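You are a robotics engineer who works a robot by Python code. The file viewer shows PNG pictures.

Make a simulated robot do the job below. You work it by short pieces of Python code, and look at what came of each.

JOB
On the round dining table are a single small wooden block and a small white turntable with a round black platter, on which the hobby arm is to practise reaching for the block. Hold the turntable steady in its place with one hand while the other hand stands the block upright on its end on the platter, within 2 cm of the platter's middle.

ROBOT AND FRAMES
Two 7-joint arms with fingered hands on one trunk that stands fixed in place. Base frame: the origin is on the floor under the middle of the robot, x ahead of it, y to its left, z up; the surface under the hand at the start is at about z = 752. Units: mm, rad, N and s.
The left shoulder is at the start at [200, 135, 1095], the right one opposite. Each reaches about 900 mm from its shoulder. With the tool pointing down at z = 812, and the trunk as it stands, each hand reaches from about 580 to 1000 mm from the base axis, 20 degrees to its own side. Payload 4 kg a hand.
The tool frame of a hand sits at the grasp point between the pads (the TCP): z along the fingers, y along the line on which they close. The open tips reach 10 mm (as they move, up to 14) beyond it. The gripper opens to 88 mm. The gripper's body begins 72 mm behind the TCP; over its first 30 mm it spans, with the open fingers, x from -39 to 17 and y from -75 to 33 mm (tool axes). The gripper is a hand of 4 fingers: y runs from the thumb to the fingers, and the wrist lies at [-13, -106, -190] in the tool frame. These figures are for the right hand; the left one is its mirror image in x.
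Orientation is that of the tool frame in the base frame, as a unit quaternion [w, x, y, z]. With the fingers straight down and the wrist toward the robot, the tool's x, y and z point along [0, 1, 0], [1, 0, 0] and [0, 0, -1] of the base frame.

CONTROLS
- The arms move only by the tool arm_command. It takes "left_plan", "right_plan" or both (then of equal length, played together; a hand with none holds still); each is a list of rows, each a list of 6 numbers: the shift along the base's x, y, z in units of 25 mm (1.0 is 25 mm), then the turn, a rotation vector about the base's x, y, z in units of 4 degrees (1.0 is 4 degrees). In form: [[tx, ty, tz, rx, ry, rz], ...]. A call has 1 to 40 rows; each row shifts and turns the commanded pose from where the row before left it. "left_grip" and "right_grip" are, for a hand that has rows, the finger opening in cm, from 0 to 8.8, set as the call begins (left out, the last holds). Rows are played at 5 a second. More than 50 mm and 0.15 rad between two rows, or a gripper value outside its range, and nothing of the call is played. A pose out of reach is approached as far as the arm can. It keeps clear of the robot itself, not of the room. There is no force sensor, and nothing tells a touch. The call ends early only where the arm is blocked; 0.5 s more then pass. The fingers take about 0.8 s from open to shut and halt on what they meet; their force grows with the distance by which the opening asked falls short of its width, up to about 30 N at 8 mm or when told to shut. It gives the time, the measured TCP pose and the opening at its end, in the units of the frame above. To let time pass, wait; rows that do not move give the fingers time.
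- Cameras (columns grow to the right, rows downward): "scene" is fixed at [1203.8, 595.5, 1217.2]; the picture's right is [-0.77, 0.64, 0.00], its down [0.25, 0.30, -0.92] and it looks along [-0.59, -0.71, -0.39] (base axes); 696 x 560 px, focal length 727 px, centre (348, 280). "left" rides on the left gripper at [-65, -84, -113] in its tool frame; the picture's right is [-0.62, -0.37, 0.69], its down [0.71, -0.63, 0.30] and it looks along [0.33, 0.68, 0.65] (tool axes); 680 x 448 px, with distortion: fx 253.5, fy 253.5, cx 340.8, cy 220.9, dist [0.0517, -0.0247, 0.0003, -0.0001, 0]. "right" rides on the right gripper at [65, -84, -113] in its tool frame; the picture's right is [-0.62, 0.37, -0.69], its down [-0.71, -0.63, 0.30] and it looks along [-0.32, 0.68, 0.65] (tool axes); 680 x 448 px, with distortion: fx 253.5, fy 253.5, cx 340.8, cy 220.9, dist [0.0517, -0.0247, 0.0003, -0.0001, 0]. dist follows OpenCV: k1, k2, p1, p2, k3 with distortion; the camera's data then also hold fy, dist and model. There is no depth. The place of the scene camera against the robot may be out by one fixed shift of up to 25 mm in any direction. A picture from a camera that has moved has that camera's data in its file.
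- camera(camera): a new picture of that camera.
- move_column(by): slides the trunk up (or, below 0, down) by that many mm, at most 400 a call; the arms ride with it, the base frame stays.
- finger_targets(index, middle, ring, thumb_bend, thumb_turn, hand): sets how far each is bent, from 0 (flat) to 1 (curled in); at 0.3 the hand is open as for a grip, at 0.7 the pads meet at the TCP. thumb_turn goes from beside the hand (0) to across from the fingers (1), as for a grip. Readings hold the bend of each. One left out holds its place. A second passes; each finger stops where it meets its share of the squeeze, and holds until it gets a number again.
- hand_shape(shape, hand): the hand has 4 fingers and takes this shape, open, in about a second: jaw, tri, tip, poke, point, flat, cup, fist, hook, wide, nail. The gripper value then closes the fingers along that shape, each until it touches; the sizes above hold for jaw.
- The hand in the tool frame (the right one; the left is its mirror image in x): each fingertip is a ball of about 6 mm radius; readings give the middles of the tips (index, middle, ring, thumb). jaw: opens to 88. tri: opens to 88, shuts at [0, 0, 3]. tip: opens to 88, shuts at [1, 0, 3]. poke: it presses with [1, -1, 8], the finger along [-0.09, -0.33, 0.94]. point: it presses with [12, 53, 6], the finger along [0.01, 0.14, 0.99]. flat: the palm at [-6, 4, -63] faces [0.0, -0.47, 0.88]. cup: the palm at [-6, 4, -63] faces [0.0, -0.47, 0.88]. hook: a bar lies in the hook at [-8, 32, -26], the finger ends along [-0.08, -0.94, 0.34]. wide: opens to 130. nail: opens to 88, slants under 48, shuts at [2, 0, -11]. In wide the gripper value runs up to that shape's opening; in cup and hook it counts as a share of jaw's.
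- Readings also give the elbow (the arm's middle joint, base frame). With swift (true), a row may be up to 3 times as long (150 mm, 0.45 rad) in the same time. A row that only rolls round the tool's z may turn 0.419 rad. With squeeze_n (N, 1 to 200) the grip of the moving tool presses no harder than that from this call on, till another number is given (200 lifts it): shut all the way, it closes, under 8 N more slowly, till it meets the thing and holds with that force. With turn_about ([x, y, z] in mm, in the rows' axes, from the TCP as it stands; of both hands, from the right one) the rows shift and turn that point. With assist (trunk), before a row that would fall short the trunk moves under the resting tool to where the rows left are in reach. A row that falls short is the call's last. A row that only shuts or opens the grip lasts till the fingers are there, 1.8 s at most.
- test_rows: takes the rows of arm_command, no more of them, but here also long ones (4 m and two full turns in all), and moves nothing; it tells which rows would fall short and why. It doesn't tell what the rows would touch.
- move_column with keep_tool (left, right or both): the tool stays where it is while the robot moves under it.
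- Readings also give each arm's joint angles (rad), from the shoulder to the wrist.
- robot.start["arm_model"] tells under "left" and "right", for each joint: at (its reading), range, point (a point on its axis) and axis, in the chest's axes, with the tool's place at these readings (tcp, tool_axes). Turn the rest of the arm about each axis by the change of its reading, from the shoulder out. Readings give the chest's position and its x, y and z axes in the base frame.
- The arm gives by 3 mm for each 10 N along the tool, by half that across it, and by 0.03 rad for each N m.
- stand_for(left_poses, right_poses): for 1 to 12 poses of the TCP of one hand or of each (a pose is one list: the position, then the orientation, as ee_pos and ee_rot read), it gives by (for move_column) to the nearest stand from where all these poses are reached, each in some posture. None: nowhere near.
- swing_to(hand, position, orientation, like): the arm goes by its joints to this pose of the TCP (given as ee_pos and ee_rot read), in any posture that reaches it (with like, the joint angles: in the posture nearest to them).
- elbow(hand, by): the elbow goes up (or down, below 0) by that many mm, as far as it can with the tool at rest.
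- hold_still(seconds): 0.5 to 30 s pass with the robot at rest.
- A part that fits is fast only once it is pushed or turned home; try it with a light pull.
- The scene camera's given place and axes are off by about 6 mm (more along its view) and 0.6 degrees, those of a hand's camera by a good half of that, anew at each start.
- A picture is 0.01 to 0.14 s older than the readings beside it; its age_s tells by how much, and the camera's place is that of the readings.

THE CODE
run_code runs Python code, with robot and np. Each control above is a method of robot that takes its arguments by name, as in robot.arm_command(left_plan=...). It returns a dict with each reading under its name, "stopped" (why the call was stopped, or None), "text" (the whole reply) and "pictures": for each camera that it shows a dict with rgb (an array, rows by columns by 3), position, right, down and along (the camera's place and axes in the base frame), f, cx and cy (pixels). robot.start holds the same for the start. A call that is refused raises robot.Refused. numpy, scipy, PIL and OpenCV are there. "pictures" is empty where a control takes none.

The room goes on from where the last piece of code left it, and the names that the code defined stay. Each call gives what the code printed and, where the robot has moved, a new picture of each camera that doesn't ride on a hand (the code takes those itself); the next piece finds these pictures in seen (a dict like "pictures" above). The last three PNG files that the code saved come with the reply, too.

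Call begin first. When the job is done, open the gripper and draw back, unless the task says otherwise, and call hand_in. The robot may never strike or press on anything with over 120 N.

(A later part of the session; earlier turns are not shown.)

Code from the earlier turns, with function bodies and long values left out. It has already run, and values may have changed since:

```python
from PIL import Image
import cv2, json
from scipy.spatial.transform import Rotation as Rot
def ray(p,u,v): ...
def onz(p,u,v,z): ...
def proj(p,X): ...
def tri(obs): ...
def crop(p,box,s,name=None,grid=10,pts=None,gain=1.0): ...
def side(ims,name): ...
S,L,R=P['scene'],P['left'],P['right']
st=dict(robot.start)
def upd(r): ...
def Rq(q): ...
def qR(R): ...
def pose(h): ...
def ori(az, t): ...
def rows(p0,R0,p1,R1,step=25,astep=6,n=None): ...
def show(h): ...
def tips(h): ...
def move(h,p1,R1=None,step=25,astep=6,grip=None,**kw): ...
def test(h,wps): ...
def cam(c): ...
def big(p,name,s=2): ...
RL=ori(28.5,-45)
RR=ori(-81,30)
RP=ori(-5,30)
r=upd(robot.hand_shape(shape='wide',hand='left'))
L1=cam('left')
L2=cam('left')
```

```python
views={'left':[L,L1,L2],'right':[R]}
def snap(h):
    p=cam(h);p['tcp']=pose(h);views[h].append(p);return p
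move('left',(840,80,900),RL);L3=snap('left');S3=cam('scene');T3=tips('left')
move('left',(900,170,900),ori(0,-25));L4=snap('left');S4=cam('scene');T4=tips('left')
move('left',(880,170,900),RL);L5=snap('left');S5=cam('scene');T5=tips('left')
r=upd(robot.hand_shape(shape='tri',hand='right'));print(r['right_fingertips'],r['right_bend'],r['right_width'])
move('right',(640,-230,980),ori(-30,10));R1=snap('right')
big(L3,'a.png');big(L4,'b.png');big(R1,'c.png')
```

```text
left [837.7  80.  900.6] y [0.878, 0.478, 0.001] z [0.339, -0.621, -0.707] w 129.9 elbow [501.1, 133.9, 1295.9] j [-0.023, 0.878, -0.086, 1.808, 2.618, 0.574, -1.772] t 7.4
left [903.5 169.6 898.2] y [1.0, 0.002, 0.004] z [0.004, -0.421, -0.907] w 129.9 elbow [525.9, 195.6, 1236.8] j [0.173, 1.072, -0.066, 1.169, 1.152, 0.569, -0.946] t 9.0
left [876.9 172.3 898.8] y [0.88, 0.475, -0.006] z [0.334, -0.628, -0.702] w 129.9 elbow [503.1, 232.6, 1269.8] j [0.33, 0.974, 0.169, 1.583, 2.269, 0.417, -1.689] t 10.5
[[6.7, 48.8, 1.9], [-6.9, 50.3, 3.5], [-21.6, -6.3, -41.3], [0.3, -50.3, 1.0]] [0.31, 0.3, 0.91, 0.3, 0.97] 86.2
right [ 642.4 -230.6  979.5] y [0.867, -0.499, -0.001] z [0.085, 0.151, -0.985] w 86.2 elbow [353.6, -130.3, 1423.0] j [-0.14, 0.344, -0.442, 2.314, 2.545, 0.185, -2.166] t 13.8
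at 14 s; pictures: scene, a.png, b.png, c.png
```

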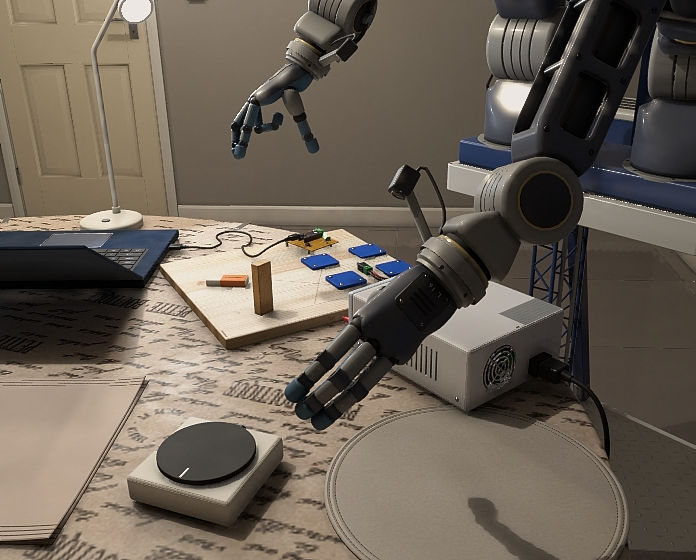

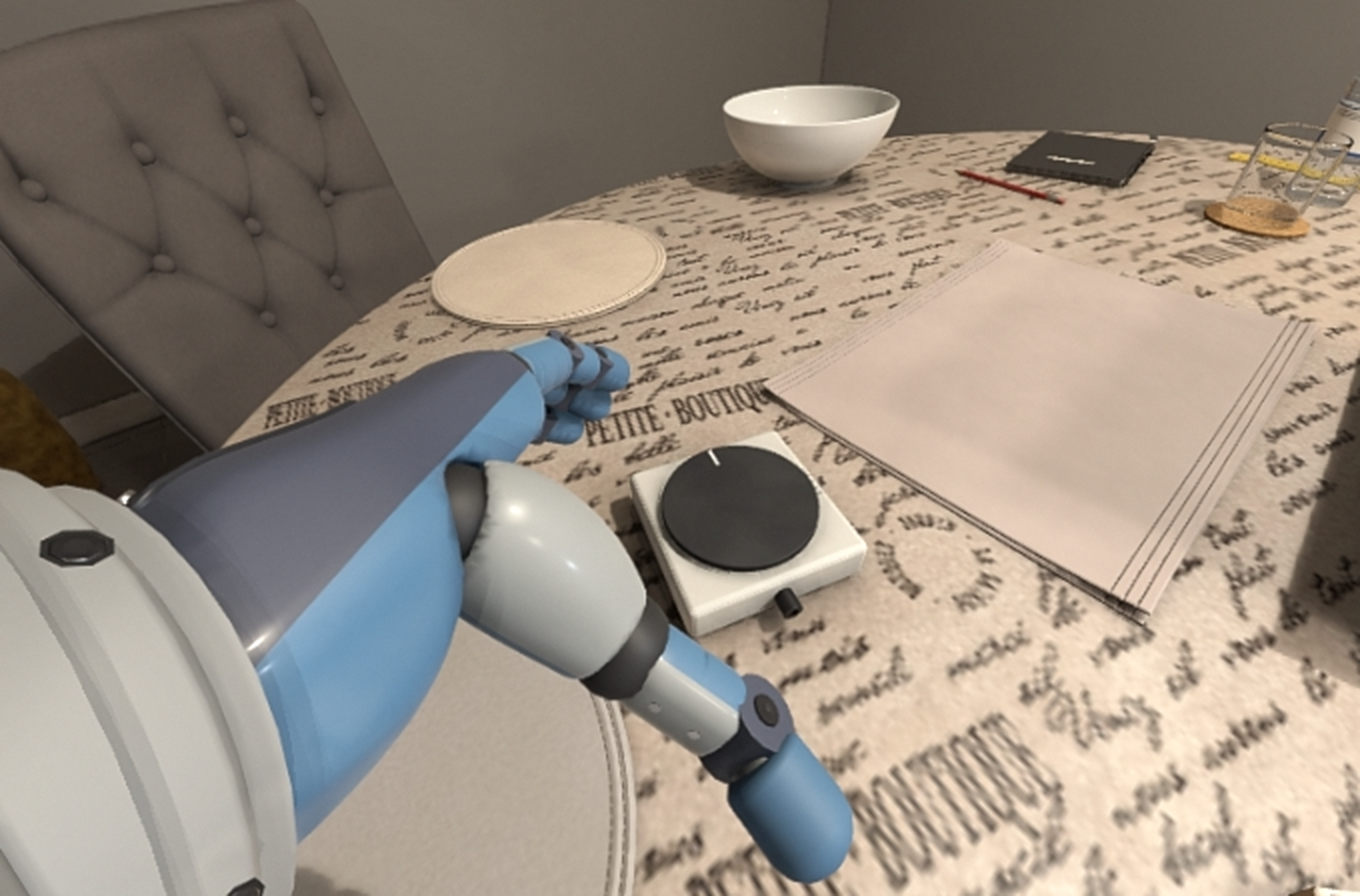

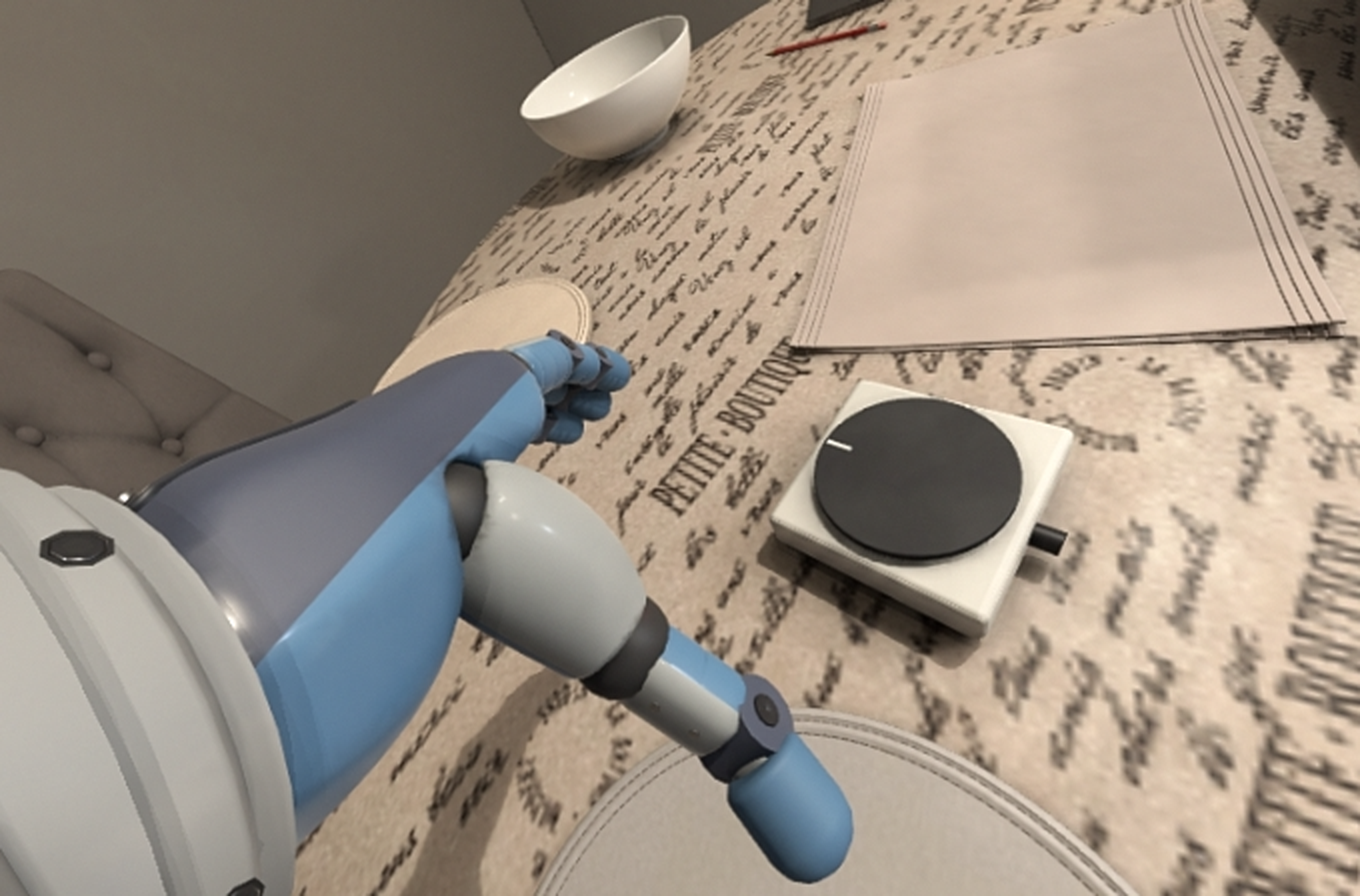

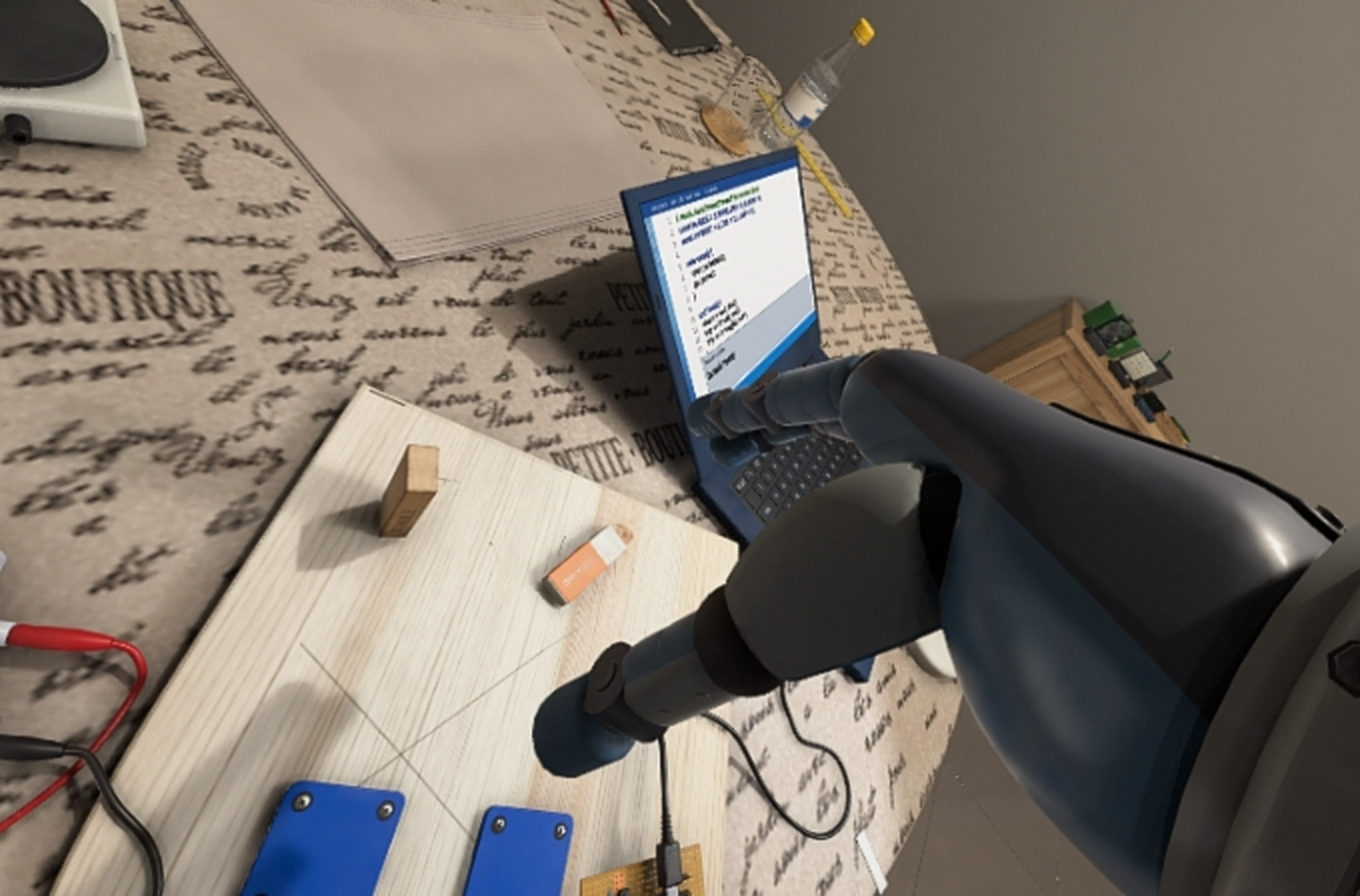

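```python
test('right',[((660,-200,930),RR),((705,-183,890),RR),((705,-183,832),RR),((705,-183,950),RR),((900,0,950),RP),((938,69,857),RP)])
move('right',(660,-200,930),RR);R2=snap('right')
move('right',(700,-183,900),RR);R3=snap('right')
big(R2,'a.png');big(R3,'b.png')
```

```text
every row is in reach
right fingertips at the last pose, as now bent (base frame): [[983.0, 72.0, 860.0], [983.0, 61.0, 852.0], [924.0, 29.0, 887.0], [884.0, 75.0, 857.0]]
right [ 656.8 -199.3  931.4] y [0.148, -0.989, 0.002] z [0.495, 0.072, -0.866] w 86.2 elbow [396.3, 81.4, 1306.2] j [-0.948, 0.894, -1.073, 2.34, 2.88, 0.19, -1.004] t 16.3
right [ 698.4 -183.5  901.1] y [0.162, -0.987, -0.004] z [0.495, 0.085, -0.865] w 86.2 elbow [422.0, 90.9, 1272.0] j [-0.894, 1.004, -1.004, 2.192, 2.731, 0.159, -0.777] t 17.5
at 18 s; pictures: scene, a.png, b.png
```

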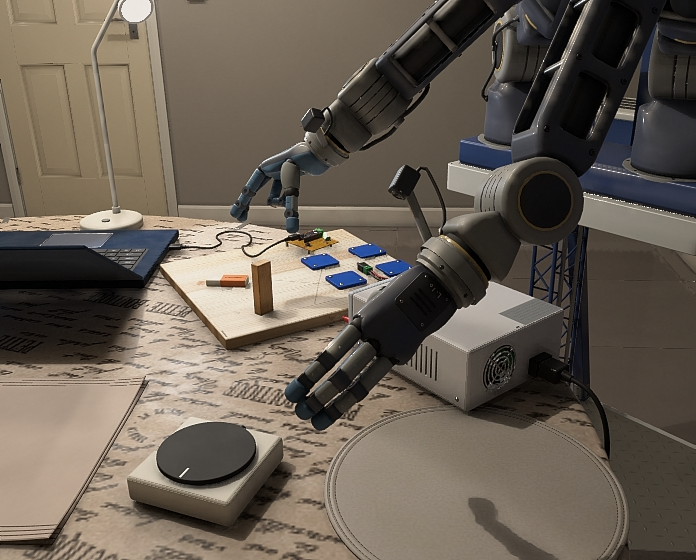

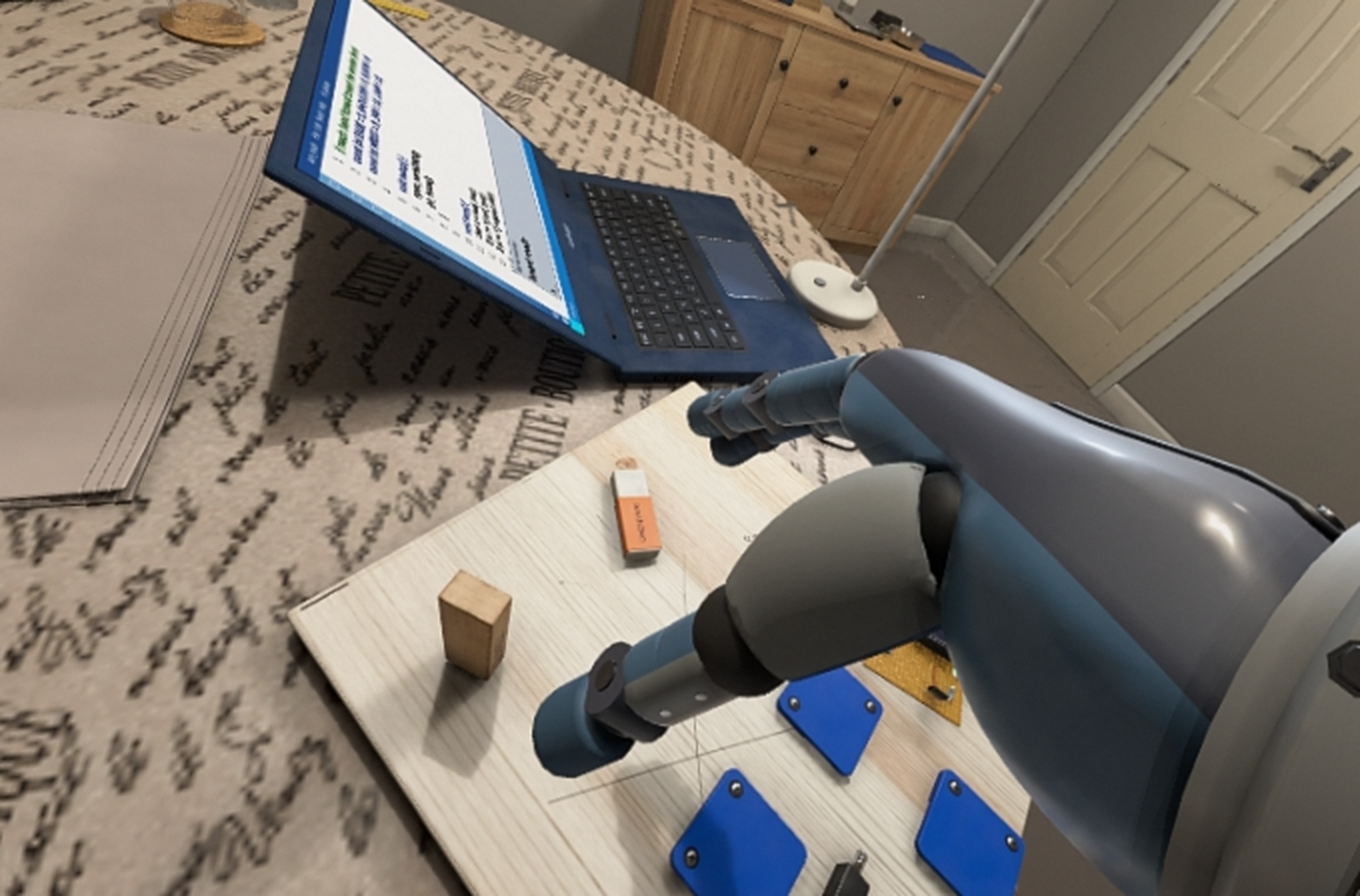

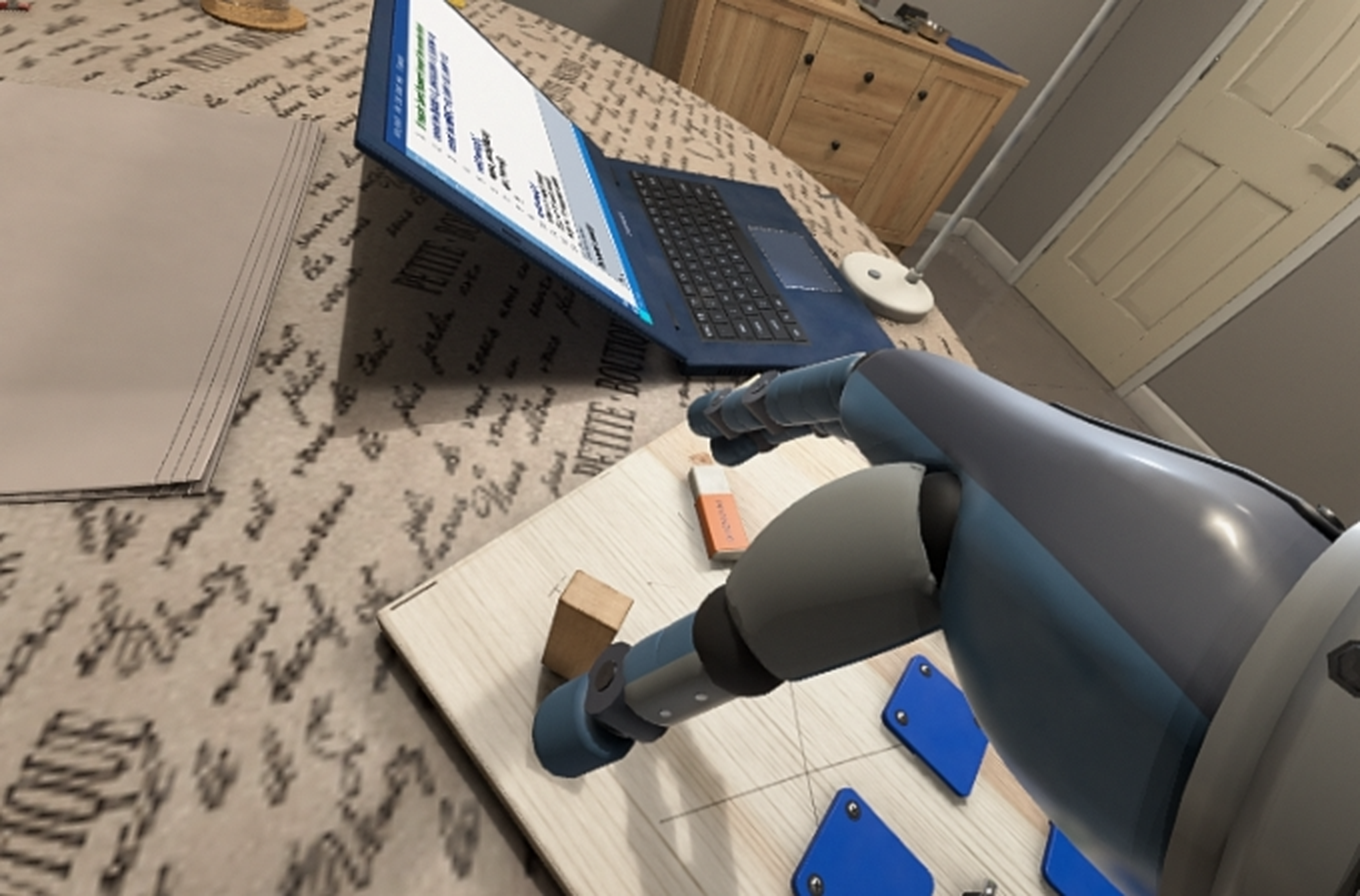

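```python
side([crop(R1,(180,215,230,275),9),crop(R2,(212,278,262,345),9),crop(R3,(265,278,322,345),9)],'a.png')
side([crop(L2,(345,235,525,392),4,grid=20),crop(L4,(378,182,545,325),4,grid=20)],'b.png')
side([crop(L1,(385,262,520,382),5,grid=20),crop(L3,(305,208,442,325),5,grid=20)],'c.png')
```

```text
at 18 s; pictures: a.png, b.png, c.png
```

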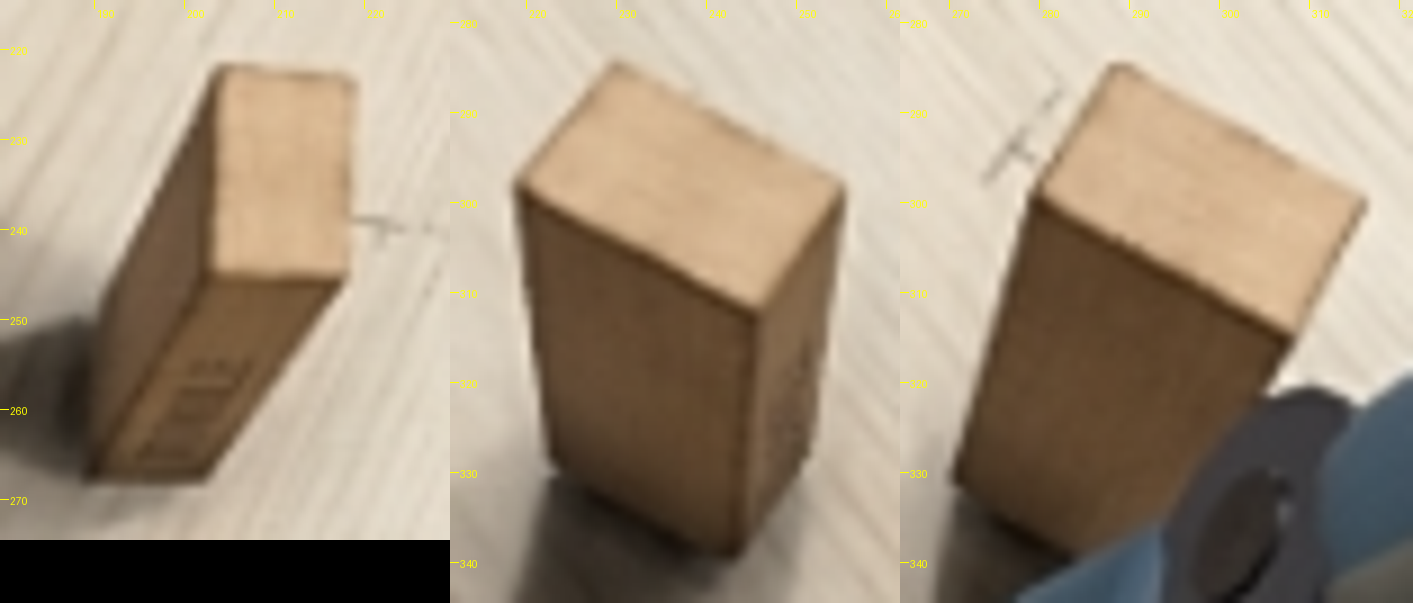

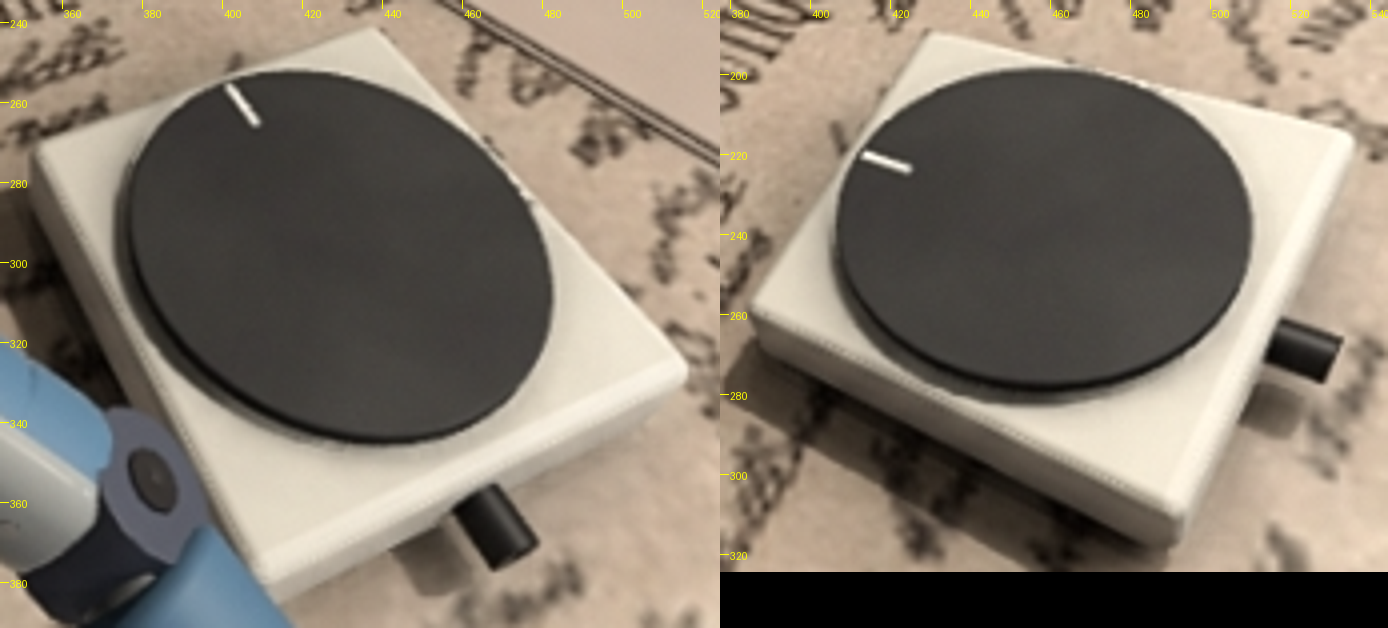

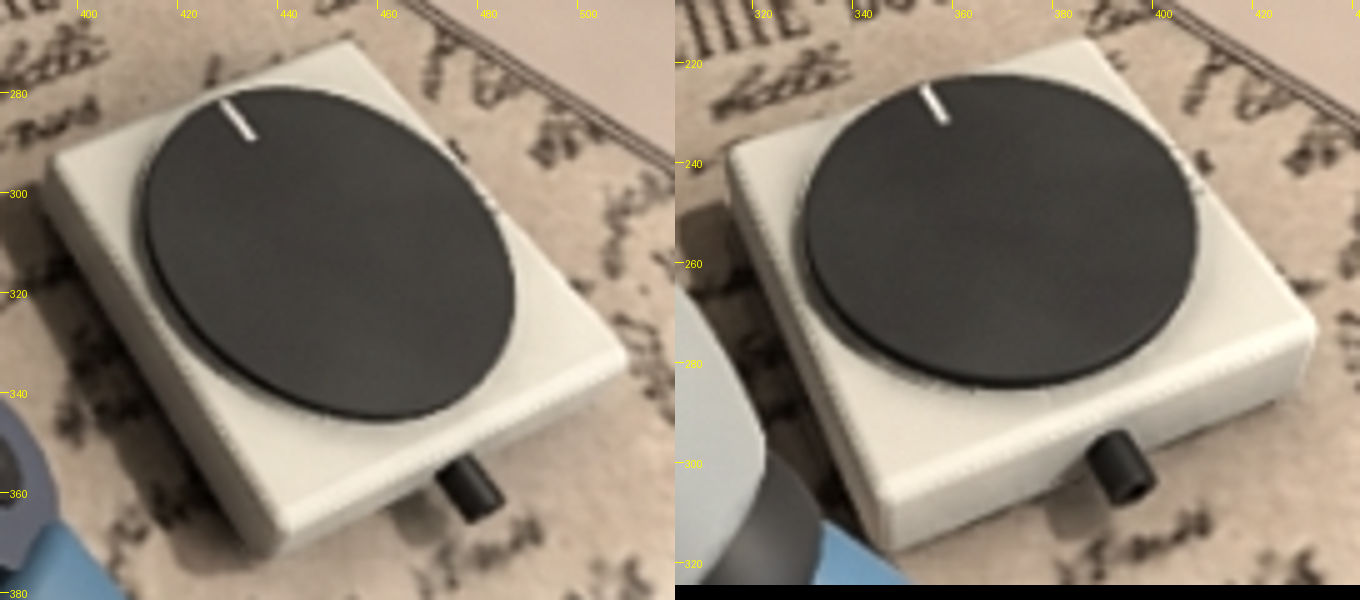

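```python
from scipy.optimize import least_squares
def cp(x0,y0,s,off,d): return {k:(x0+(X-off)/s-.5,y0+Y/s-.5) for k,(X,Y) in d.items()}
pics={'S':(S,'s'),'L':(L,'l'),'L1':(L1,'l'),'L2':(L2,'l'),'L3':(L3,'l'),'L4':(L4,'l'),'L5':(L5,'l'),'R':(R,'r'),'R1':(R1,'r'),'R2':(R2,'r'),'R3':(R3,'r')}
O={}
O['R1']=cp(180,215,9,0,dict(t2=(219,63),t1=(357,77),t3=(211,277),t4=(346,279),b3=(85,482),b4=(208,483)))
O['R2']=cp(212,278,9,450,dict(t1=(617,58),t2=(515,184),t3=(757,313),t4=(847,185),b2=(552,467),b3=(738,560),b4=(808,458)))
O['R3']=cp(265,278,9,900,dict(t1=(1116,59),t2=(1036,191),t3=(1292,338),t4=(1369,200),b2=(953,484)))
O['R']=dict(t1=(231.3,163),t2=(222.8,155.5),t3=(212.3,166.3),t4=(221.3,173.3),b3=(193.5,188.3),b4=(201.7,194.3),A=(224.5,12.5),D=(210,43.5))
O['S']=dict(t1=(249.7,263.5),t2=(256,266),t3=(269,260.7),t4=(263,258.5),b1=(253.5,313),b2=(259.7,315.3),b3=(272,309.5),A=(126.5,477.5),B=(226,503),C=(281,437),D=(190,416),mo=(179,476.7),mi=(188,467.3))
O['L']=dict(A=(426.5,119.5),B=(410,161),C=(453,162),D=(470.5,116))
O['L2']=cp(345,235,4,0,dict(A=(374,27),B=(33,150),C=(262,568),D=(688,370),mo=(228,85),mi=(257,125)))
O['L4']=cp(378,182,4,720,dict(A=(928,32),B=(752,306),C=(1180,510),D=(1353,135),mo=(862,155),mi=(911,169)))
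O['L1']=cp(385,262,5,0,dict(A=(348,39),B=(48,163),C=(283,522),D=(629,355),mo=(222,100),mi=(253,140)))
O['L3']=cp(305,208,5,675,dict(A=(1088,38),B=(727,152),C=(886,492),D=(1316,322),mo=(924,86),mi=(946,124)))
def corr(p,c):
    M=np.stack([p['right'],p['down'],p['along']],1).astype(float)
    U,_,Vt=np.linalg.svd(M);M=U@Vt
    q=dict(p);q['position']=np.array(p['position'])+M@c[:3]
    M2=M@Rot.from_rotvec(np.radians(c[3:6])).as_matrix()
    q['right'],q['down'],q['along']=M2.T
    return q
def top(p,z=752,x=(650,1250),y=(-400,350),res=1.0):
    xs=np.arange(x[0],x[1],res);ys=np.arange(y[0],y[1],res)
    G=np.stack(list(np.meshgrid(xs,ys))+[np.full((len(ys),len(xs)),z)],-1).reshape(-1,3)
    c=G-p['position'];dep=c@p['along'];rr=np.hypot(c@p['right'],c@p['down'])/np.maximum(dep,1e-3)
    uv=proj(p,G);uv[(dep<10)|(rr>1.6)]=-100
    uv=uv.reshape(len(ys),len(xs),2).astype(np.float32)
    return cv2.remap(p['rgb'],uv[...,0],uv[...,1],cv2.INTER_CUBIC),uv
c0={'s':np.r_[0,17*.92,17*.39,0,0,0],'l':np.zeros(6),'r':np.zeros(6)}
sift=cv2.SIFT_create(contrastThreshold=0.02);F={}
for k,(p,t) in pics.items():
    im,uv=top(corr(p,c0[t]));g=cv2.cvtColor(im,cv2.COLOR_RGB2GRAY)
    kp,de=sift.detectAndCompute(g,cv2.erode((uv[...,0]>2)&(uv[...,1]>2)&(uv[...,0]<p['rgb'].shape[1]-2)&(uv[...,1]<p['rgb'].shape[0]-2) if False else ((uv[...,0]>2)&(uv[...,1]>2)&(uv[...,0]<p['rgb'].shape[1]-2)&(uv[...,1]<p['rgb'].shape[0]-2)).astype(np.uint8),np.ones((9,9))))
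    xy=np.array([q.pt for q in kp]);W=np.c_[xy+[650,-400],np.full(len(xy),752)]
    F[k]=(W,de,proj(corr(p,c0[t]),W))
M_=[];ks=list(pics)
bf=cv2.BFMatcher()
for i,a in enumerate(ks):
    for b in ks[i+1:]:
        ms=bf.knnMatch(F[a][1],F[b][1],k=2)
        g=[m for m,n in ms if m.distance<.7*n.distance and np.linalg.norm(F[a][0][m.queryIdx]-F[b][0][m.trainIdx])<20]
        g=sorted(g,key=lambda m:m.distance)[:60]
        if len(g)>=6: M_.append((a,b,F[a][2][[m.queryIdx for m in g]],F[b][2][[m.trainIdx for m in g]]))
print([(a,b,len(u)) for a,b,u,v in M_])
def rays(p,uv):
    if 'dist' in p:
        K=np.array([[p['f'],0,p['cx']],[0,p['fy'],p['cy']],[0,0,1.]])
        n=cv2.undistortPoints(uv[:,None].astype(float),K,np.array(p['dist'],float))[:,0]
    else: n=(uv-[p['cx'],p['cy']])/p['f']
    return n[:,:1]*p['right']+n[:,1:]*p['down']+p['along']
def model(x):
    bx,by,bz,byaw,a,b,h=x[18:25];tx,ty,tz,tyaw,w,w2=x[25:31]
    X={};Rb=Rot.from_euler('z',byaw,degrees=True);Rt=Rot.from_euler('z',tyaw,degrees=True)
    for i,(sx,sy) in enumerate([(1,-1),(1,1),(-1,1),(-1,-1)]):
        X['b%d'%(i+1)]=np.array([bx,by,bz])+Rb.apply([sx*a/2,sy*b/2,0]);X['t%d'%(i+1)]=X['b%d'%(i+1)]+[0,0,h]
        X['ABCD'[i]]=np.array([tx,ty,tz])+Rt.apply([sx*w/2,sy*w2/2,0])
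    X['mo']=x[31:34];X['mi']=x[34:37];return X
def res(x):
    C={'s':x[:6],'l':x[6:12],'r':x[12:18]};X=model(x);out=[]
    Q={k:corr(corr(p,C[t]),np.r_[0,0,0,x[38+3*i:41+3*i]]) for i,(k,(p,t)) in enumerate(pics.items())}
    for k,d in O.items():
        out+=list(((proj(Q[k],[X[n] for n in d])-np.array(list(d.values())))/.6).ravel())
    for a,b,u,v in M_:
        d=rays(Q[a],u);W=Q[a]['position']+d*((x[37]-Q[a]['position'][2])/d[:,2:])
        out+=list(((proj(Q[b],W)-v)/1.0).ravel())
    out+=list(x[:6]/[20,20,20,.6,.6,.6])+list(x[6:12]/[3,3,3,.4,.4,.4])+list(x[12:18]/[3,3,3,.4,.4,.4])+list(x[38:]/.08)
    return np.array(out)
x0=np.r_[c0['s'],np.zeros(12),705,-183,772,9,25,15,75,938,69,788,28,105,105,975,90,797,965,85,797,752,np.zeros(3*len(pics))]
sol=least_squares(res,x0,loss='soft_l1',max_nfev=40);x=sol.x
np.set_printoptions(precision=2)
print('cams',x[:18].reshape(3,6));print('block',x[18:25]);print('tt',x[25:31]);print('mark',x[31:37],'table',x[37]);print(x[38:].reshape(-1,3));print(np.median(np.abs(sol.fun)),np.abs(sol.fun[:150]).max())
CC={'scene':x[:6],'left':x[6:12],'right':x[12:18]}
```

```text
[('S', 'L', 60), ('S', 'L1', 60), ('S', 'L2', 60), ('S', 'L3', 60), ('S', 'L4', 60), ('S', 'L5', 60), ('S', 'R', 60), ('S', 'R1', 60), ('S', 'R2', 60), ('S', 'R3', 60), ('L', 'L1', 60), ('L', 'L2', 60), ('L', 'L3', 60), ('L', 'L4', 60), ('L', 'L5', 60), ('L', 'R', 60), ('L', 'R1', 60), ('L', 'R2', 60), ('L', 'R3', 60), ('L1', 'L2', 60), ('L1', 'L3', 60), ('L1', 'L4', 60), ('L1', 'L5', 60), ('L1', 'R', 60), ('L1', 'R1', 60), ('L1', 'R2', 60), ('L1', 'R3', 60), ('L2', 'L3', 60), ('L2', 'L4', 60), ('L2', 'L5', 60), ('L2', 'R', 48), ('L2', 'R1', 60), ('L2', 'R2', 28), ('L2', 'R3', 51), ('L3', 'L4', 60), ('L3', 'L5', 60), ('L3', 'R', 60), ('L3', 'R1', 60), ('L3', 'R2',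 60), ('L3', 'R3', 60), ('L4', 'L5', 60), ('L4', 'R', 60), ('L4', 'R1', 60), ('L4', 'R2', 60), ('L4', 'R3', 60), ('L5', 'R', 60), ('L5', 'R1', 60), ('L5', 'R2', 31), ('L5', 'R3', 60), ('R', 'R1', 60), ('R', 'R2', 60), ('R', 'R3', 60), ('R1', 'R2', 60), ('R1', 'R3', 60), ('R2', 'R3', 60)]
cams [[ 7.96 14.66 -5.14 -0.08 -0.38  0.84]
 [-0.05  3.29 -1.32  0.   -0.12 -0.17]
 [-0.92  1.67  6.48 -0.   -0.12 -0.29]]
block [ 708.62 -182.15  769.16    8.98   23.95   13.09   74.47]
tt [943.18  71.58 779.08  28.72 105.86 105.33]
mark [982.93  93.79 787.84 970.23  86.9  787.99] table 750.8626839013928
[[-0.   -0.01  0.01]
 [-0.15  0.16 -0.06]
 [-0.03 -0.15  0.03]
 [ 0.23 -0.35  0.15]
 [ 0.15 -0.02 -0.22]
 [-0.07  0.1  -0.08]
 [ 0.    0.03  0.24]
 [ 0.11 -0.02  0.1 ]
 [-0.01 -0.15  0.08]
 [-0.11  0.03 -0.09]
 [ 0.01  0.09 -0.12]]
0.1336931420144083 3.6684554924444988
at 18 s; pictures: none, as the robot has not moved
```

```python
np.set_printoptions(precision=1)
r=upd(robot.elbow(hand='right',by=70));print(r['stopped']);show('right')
def grip(h,g,n=1,**kw):
    r=upd(robot.arm_command(**{h+'_plan':[[0]*6]*n,h+'_grip':g},**kw));print(h,'w',r[h+'_width'],r[h+'_bend'],r[h+'_fingertips'],r['stopped']);return r
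grip('left',10.5,3);grip('left',13.0,3)
def ccam(c): return corr(cam(c),CC[c])
s=ccam('scene');rr=ccam('right');ll=ccam('left')
side([crop(s,(220,180,320,245),7,pts=proj(s,tips('right'))),crop(s,(270,365,350,440),7,pts=proj(s,tips('left')))],'a.png')
side([crop(rr,(250,170,400,400),4,pts=proj(rr,tips('right')),grid=20),crop(ll,(260,150,440,448),3,pts=proj(ll,tips('left')),grid=20)],'b.png')
TC=np.array([943.2,71.6,788.]);th=np.linspace(0,2*np.pi,36,endpoint=False)
circ=lambda r,z=788,c=TC:np.c_[c[0]+r*np.cos(th),c[1]+r*np.sin(th),np.full(len(th),z)]
l2=corr(L2,CC['left'])
side([crop(s,(115,405,300,540),4,pts=proj(s,circ(47)),grid=20),crop(l2,(345,235,525,392),4,pts=proj(l2,circ(47)),grid=20)],'c.png')
```

```text
None
right [ 698.3 -183.8  901.4] y [0.162, -0.987, -0.004] z [0.495, 0.085, -0.865] w 86.2 elbow [421.1, 83.3, 1277.6] j [-0.883, 0.986, -0.99, 2.192, 2.833, 0.15, -0.89] t 18.2
left w 102.7 [0.24, 0.25, 0.23, 0.01, 0.99] [[-5.1, 57.8, -2.1], [8.9, 58.2, -1.2], [22.9, 58.9, -4.5], [-0.2, -59.4, -2.5]] None
left w 129.5 [0.13, 0.15, 0.12, 0.0, 1.0] [[-5.5, 70.0, -11.6], [9.3, 70.6, -11.7], [23.2, 71.1, -14.1], [-0.1, -70.8, -13.0]] None
at 21 s; pictures: scene, a.png, b.png, c.png
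```

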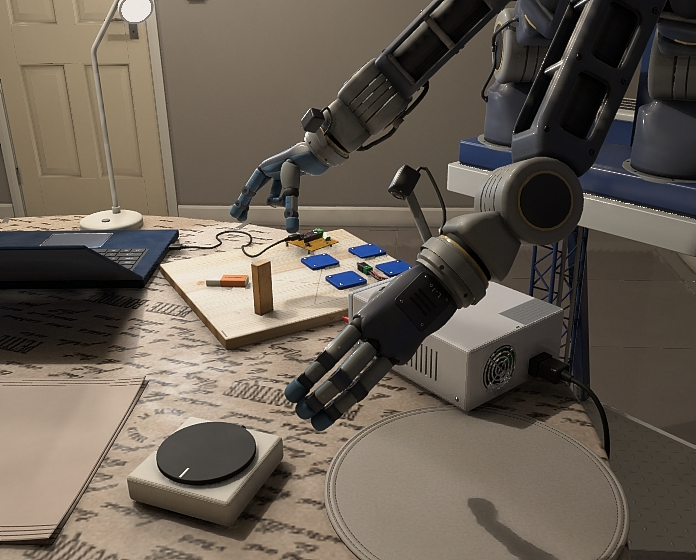

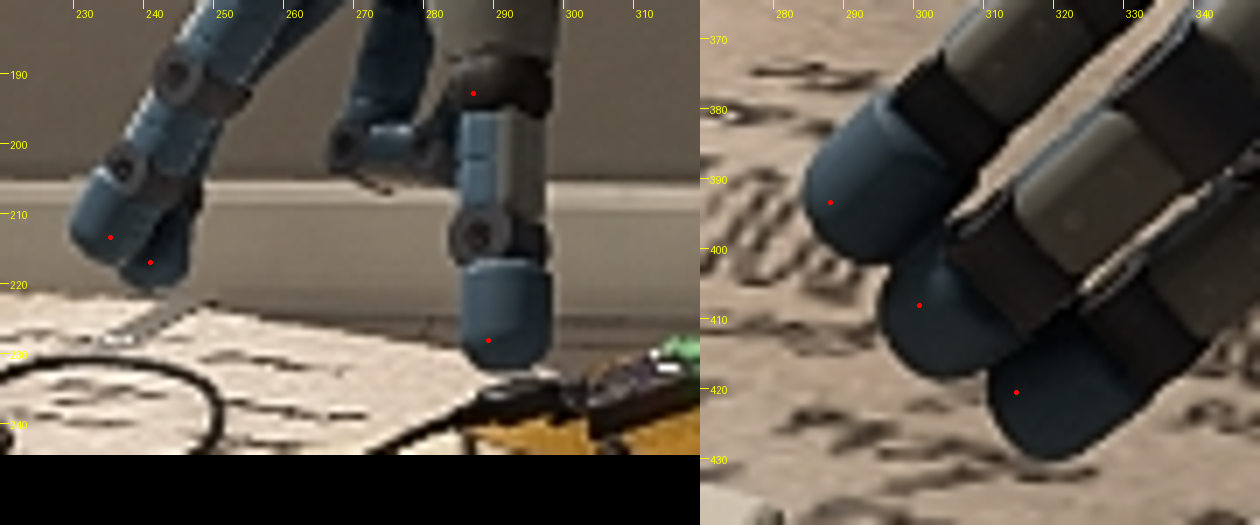

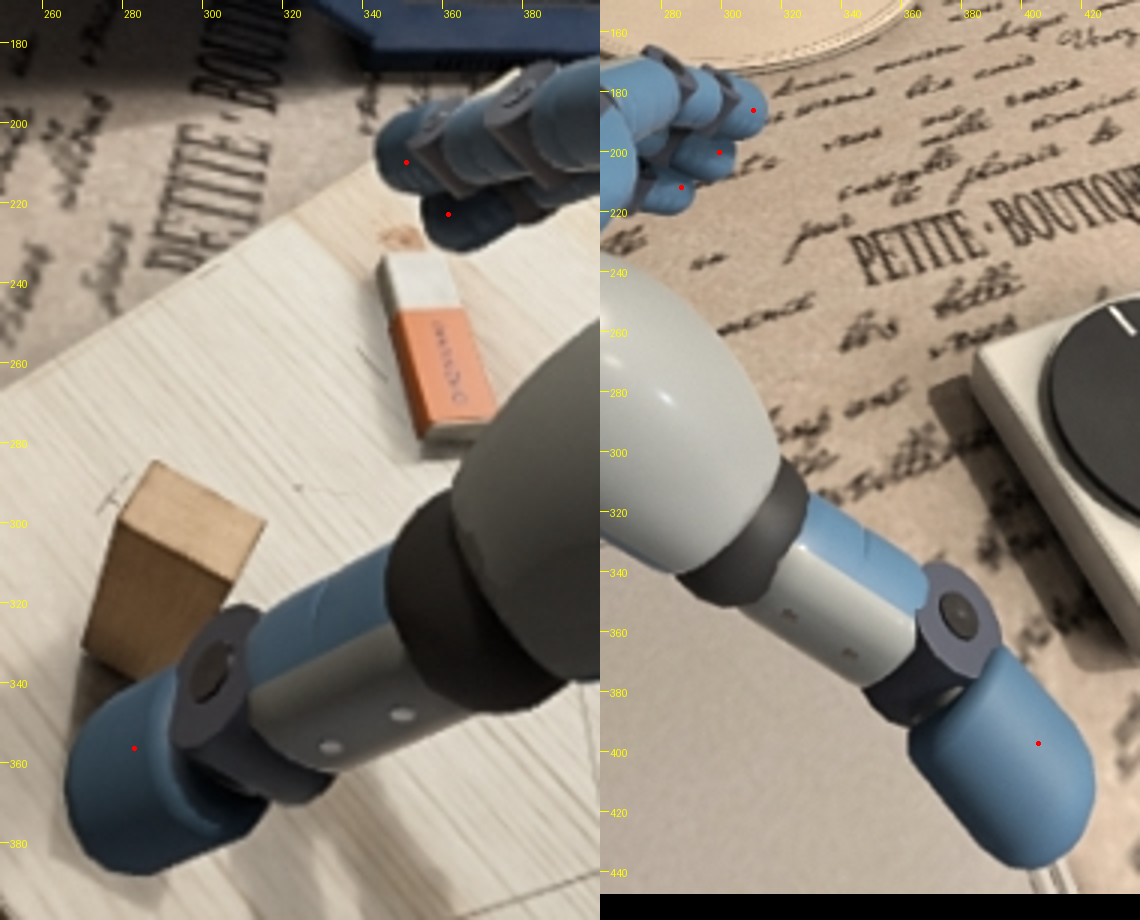

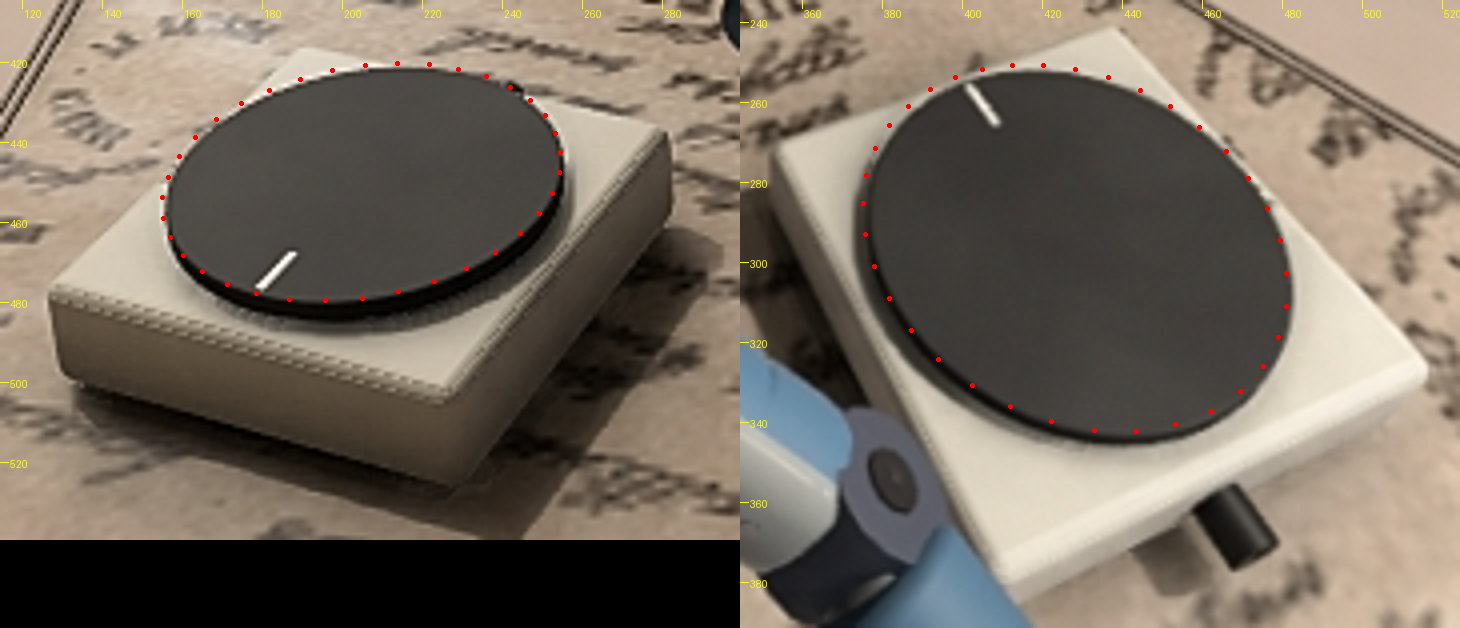

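```python
AM=robot.start['arm_model']
def fk(h,q):
    m=AM[h];pts=[np.array(p,float) for p in m['point']];ax=[np.array(a,float)/np.linalg.norm(a) for a in m['axis']]
    tcp=np.array(m['tcp'],float);Rt=np.array(m['tool_axes'],float).T
    for i in range(7):
        Ri=Rot.from_rotvec(ax[i]*(q[i]-m['at'][i]));c=pts[i].copy()
        for j in range(i+1,7):pts[j]=c+Ri.apply(pts[j]-c);ax[j]=Ri.apply(ax[j])
        tcp=c+Ri.apply(tcp-c);Rt=Ri.as_matrix()@Rt
    C=np.array(st['chest position']);A=np.array(st['chest axes']).T
    return C+A@tcp,Rot.from_matrix(A@Rt),[C+A@p for p in pts]
def ik(h,p,R,q0,w=3.):
    lo,hi=np.array(AM[h]['range']).T
    def f(q):
        a,b,_=fk(h,q);return np.r_[a-p,300*(b*R.inv()).as_rotvec(),w*(q-q0)]
    s=least_squares(f,np.clip(q0,lo+.03,hi-.03),bounds=(lo+.02,hi-.02));return s.x,np.linalg.norm(s.fun[:6])
def segd(a,b,c,d):
    t=np.linspace(0,1,30)[:,None];return np.linalg.norm((a+(b-a)*t)[:,None]-(c+(d-c)*t)[None],axis=2).min()
def clear(ql,qr):
    tl,_,pl=fk('left',ql);tr,_,pr=fk('right',qr)
    A=[pl[1],pl[3],pl[5],tl];B=[pr[1],pr[3],pr[5],tr]
    return np.array([[segd(A[i],A[i+1],B[j],B[j+1]) for j in range(3)] for i in range(3)]).round()
np.set_printoptions(precision=2)
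print(fk('right',st['right_joint angles'])[0],st['right_ee_pos'])
yaw=28.7;ey=np.array([np.cos(np.radians(yaw)),np.sin(np.radians(yaw)),0]);eh=np.array([ey[1],-ey[0],0])
RL=ori(yaw,-42);PL=TC+eh*-26;PL[2]=770
ql,e=ik('left',PL,RL,np.array(st['left_joint angles']));print(PL,ql,e,fk('left',ql)[2][3])
for q0 in [st['right_joint angles'],[-0.4,0.8,-0.4,2.1,-1.5,-0.3,2.5],[-0.4,0.8,-0.4,2.1,1.5,-0.3,-0.5],[-0.3,0.8,-0.3,2.1,-1.8,0.5,-2.5],[-0.3,0.8,-0.3,2.1,1.2,-0.5,0.5]]:
    qr,e=ik('right',np.array([708.6,-182,828]),RR,np.array(q0));print(qr,round(e,1),fk('right',qr)[2][3],clear(ql,qr).min())
qr,e=ik('right',np.array([943,71,847]),ori(5,30),np.array([-0.1,1.2,-0.1,0.9,2,0.5,-2]));print(qr,e,fk('right',qr)[2][3],clear(ql,qr))
```

```text
[ 697.89 -184.42  903.07] [698.3, -183.6, 901.3]
[930.71  94.41 770.  ] [ 0.07  1.33  0.04  1.2   2.52  0.36 -1.78] 0.04360220993606866 [ 558.74  159.17 1143.26]
[-0.85  1.22 -0.93  2.1   2.84  0.22 -0.72] 0.0 [ 450.55  106.62 1197.14] 80.0
[-0.91  1.3  -1.01  2.1  -0.64 -0.27  2.83] 0.1 [ 441.28  125.14 1170.86] 50.0
[-0.19  0.88 -0.1   2.1   1.07 -0.66  0.62] 0.1 [ 497.5   -81.12 1294.74] 245.0
[-0.3   0.89 -0.23  2.1  -2.1   0.58 -2.44] 0.0 [ 493.63  -53.64 1291.19] 229.0
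[-0.28  0.89 -0.21  2.1   1.05 -0.59  0.69] 0.0 [ 494.34  -58.22 1291.96] 232.0
[-0.31  1.39 -0.49  0.77  1.5   0.65 -0.63] 0.2433389130284407 [ 549.11  -41.41 1127.92] [[200. 200. 378.]
 [201. 201. 190.]
 [377. 236.  75.]]
at 21 s; pictures: none, as the robot has not moved
```

```python
move('right',(660,-210,1010),RR)
q,e=ik('right',np.array([660,-210,1010.]),RR,np.array([-0.1,0.5,-0.1,2.2,1.07,-0.66,0.62]));print(q,e,fk('right',q)[2][3])
try:
    r=upd(robot.swing_to(hand='right',position=[660,-210,1010],orientation=qR(RR),like=[float(a) for a in q]));print(r['stopped']);show('right')
except robot.Refused as ex: print('refused',ex)
RP=ori(3,30)
test('right',[((708,-182,900),RR),((708,-182,828),RR),((708,-182,930),RR),((900,0,930),RP),((943,71,900),RP),((943,71,847),RP)])
```

```text
right [ 661.2 -208.6 1007.2] y [0.154, -0.988, 0.002] z [0.489, 0.075, -0.869] w 86.2 elbow [351.7, 41.8, 1370.2] j [-1.011, 0.658, -1.203, 2.302, 2.532, 0.002, -0.862] t 22.6
[-0.11  0.31 -0.08  2.3   1.47 -0.56  0.01] 0.10644237726394308 [ 346.48 -121.91 1425.88]
None
right [ 659.9 -210.9 1010.6] y [0.151, -0.989, -0.001] z [0.492, 0.076, -0.867] w 86.2 elbow [344.3, -119.0, 1425.1] j [-0.115, 0.311, -0.087, 2.304, 1.477, -0.562, 0.003] t 25.1
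every row is in reach
right fingertips at the last pose, as now bent (base frame): [[992.0, 81.0, 849.0], [993.0, 70.0, 841.0], [940.0, 30.0, 876.0], [893.0, 69.0, 846.0]]
at 25 s; pictures: scene
```

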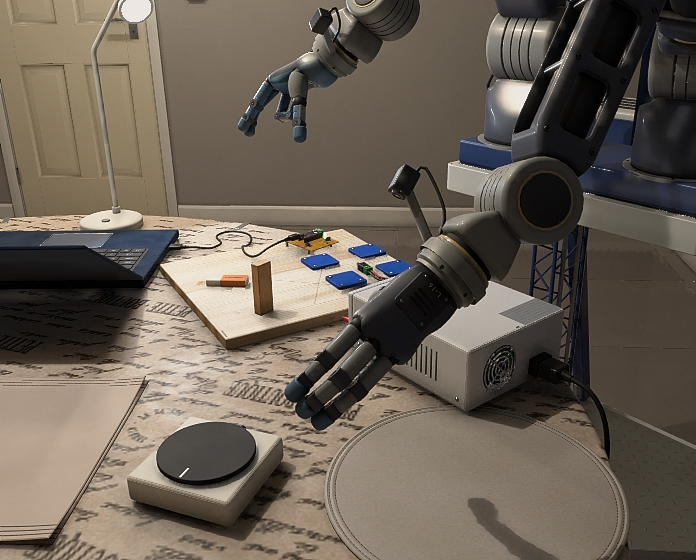

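```python
np.set_printoptions(precision=1)
def fine(h,p,R,tol=1.0,n=2):
    for i in range(n):
        p0,R0=pose(h)
        if np.linalg.norm(p0-p)<tol and np.degrees((R*R0.inv()).magnitude())<.5:break
        move(h,p,R)
def tt(X): 
    d=np.atleast_2d(X)-TC;return np.c_[d@ey,d@eh,np.atleast_2d(X)[:,2]]
move('left',PL+[0,0,45],RL,step=20);fine('left',PL+[0,0,45],RL)
print(tt(tips('left')))
s=ccam('scene');ll=ccam('left')
big(ll,'a.png');crop(s,(115,300,400,540),4,'b.png',grid=20,pts=proj(s,tips('left')))
```

```text
left [929.7  94.4 817. ] y [0.874, 0.485, 0.003] z [0.327, -0.585, -0.742] w 129.5 elbow [552.3, 155.5, 1185.5] j [0.065, 1.213, 0.031, 1.295, 2.513, 0.346, -1.749] t 26.9
left [930.1  94.2 813. ] y [0.879, 0.476, 0.001] z [0.319, -0.588, -0.743] w 129.5 elbow [552.9, 157.2, 1183.0] j [0.077, 1.223, 0.047, 1.281, 2.484, 0.339, -1.742] t 27.4
left [931.9  93.9 817.3] y [0.879, 0.476, 0.001] z [0.319, -0.588, -0.743] w 129.5 elbow [547.6, 159.8, 1186.7] j [0.079, 1.22, 0.051, 1.279, 2.478, 0.333, -1.737] t 28.0
[[ 70.8 -28.3 829.7]
 [ 71.5 -39.4 819.8]
 [ 72.  -51.3 812.3]
 [-70.  -33.9 827. ]]
at 28 s; pictures: scene, a.png, b.png
```

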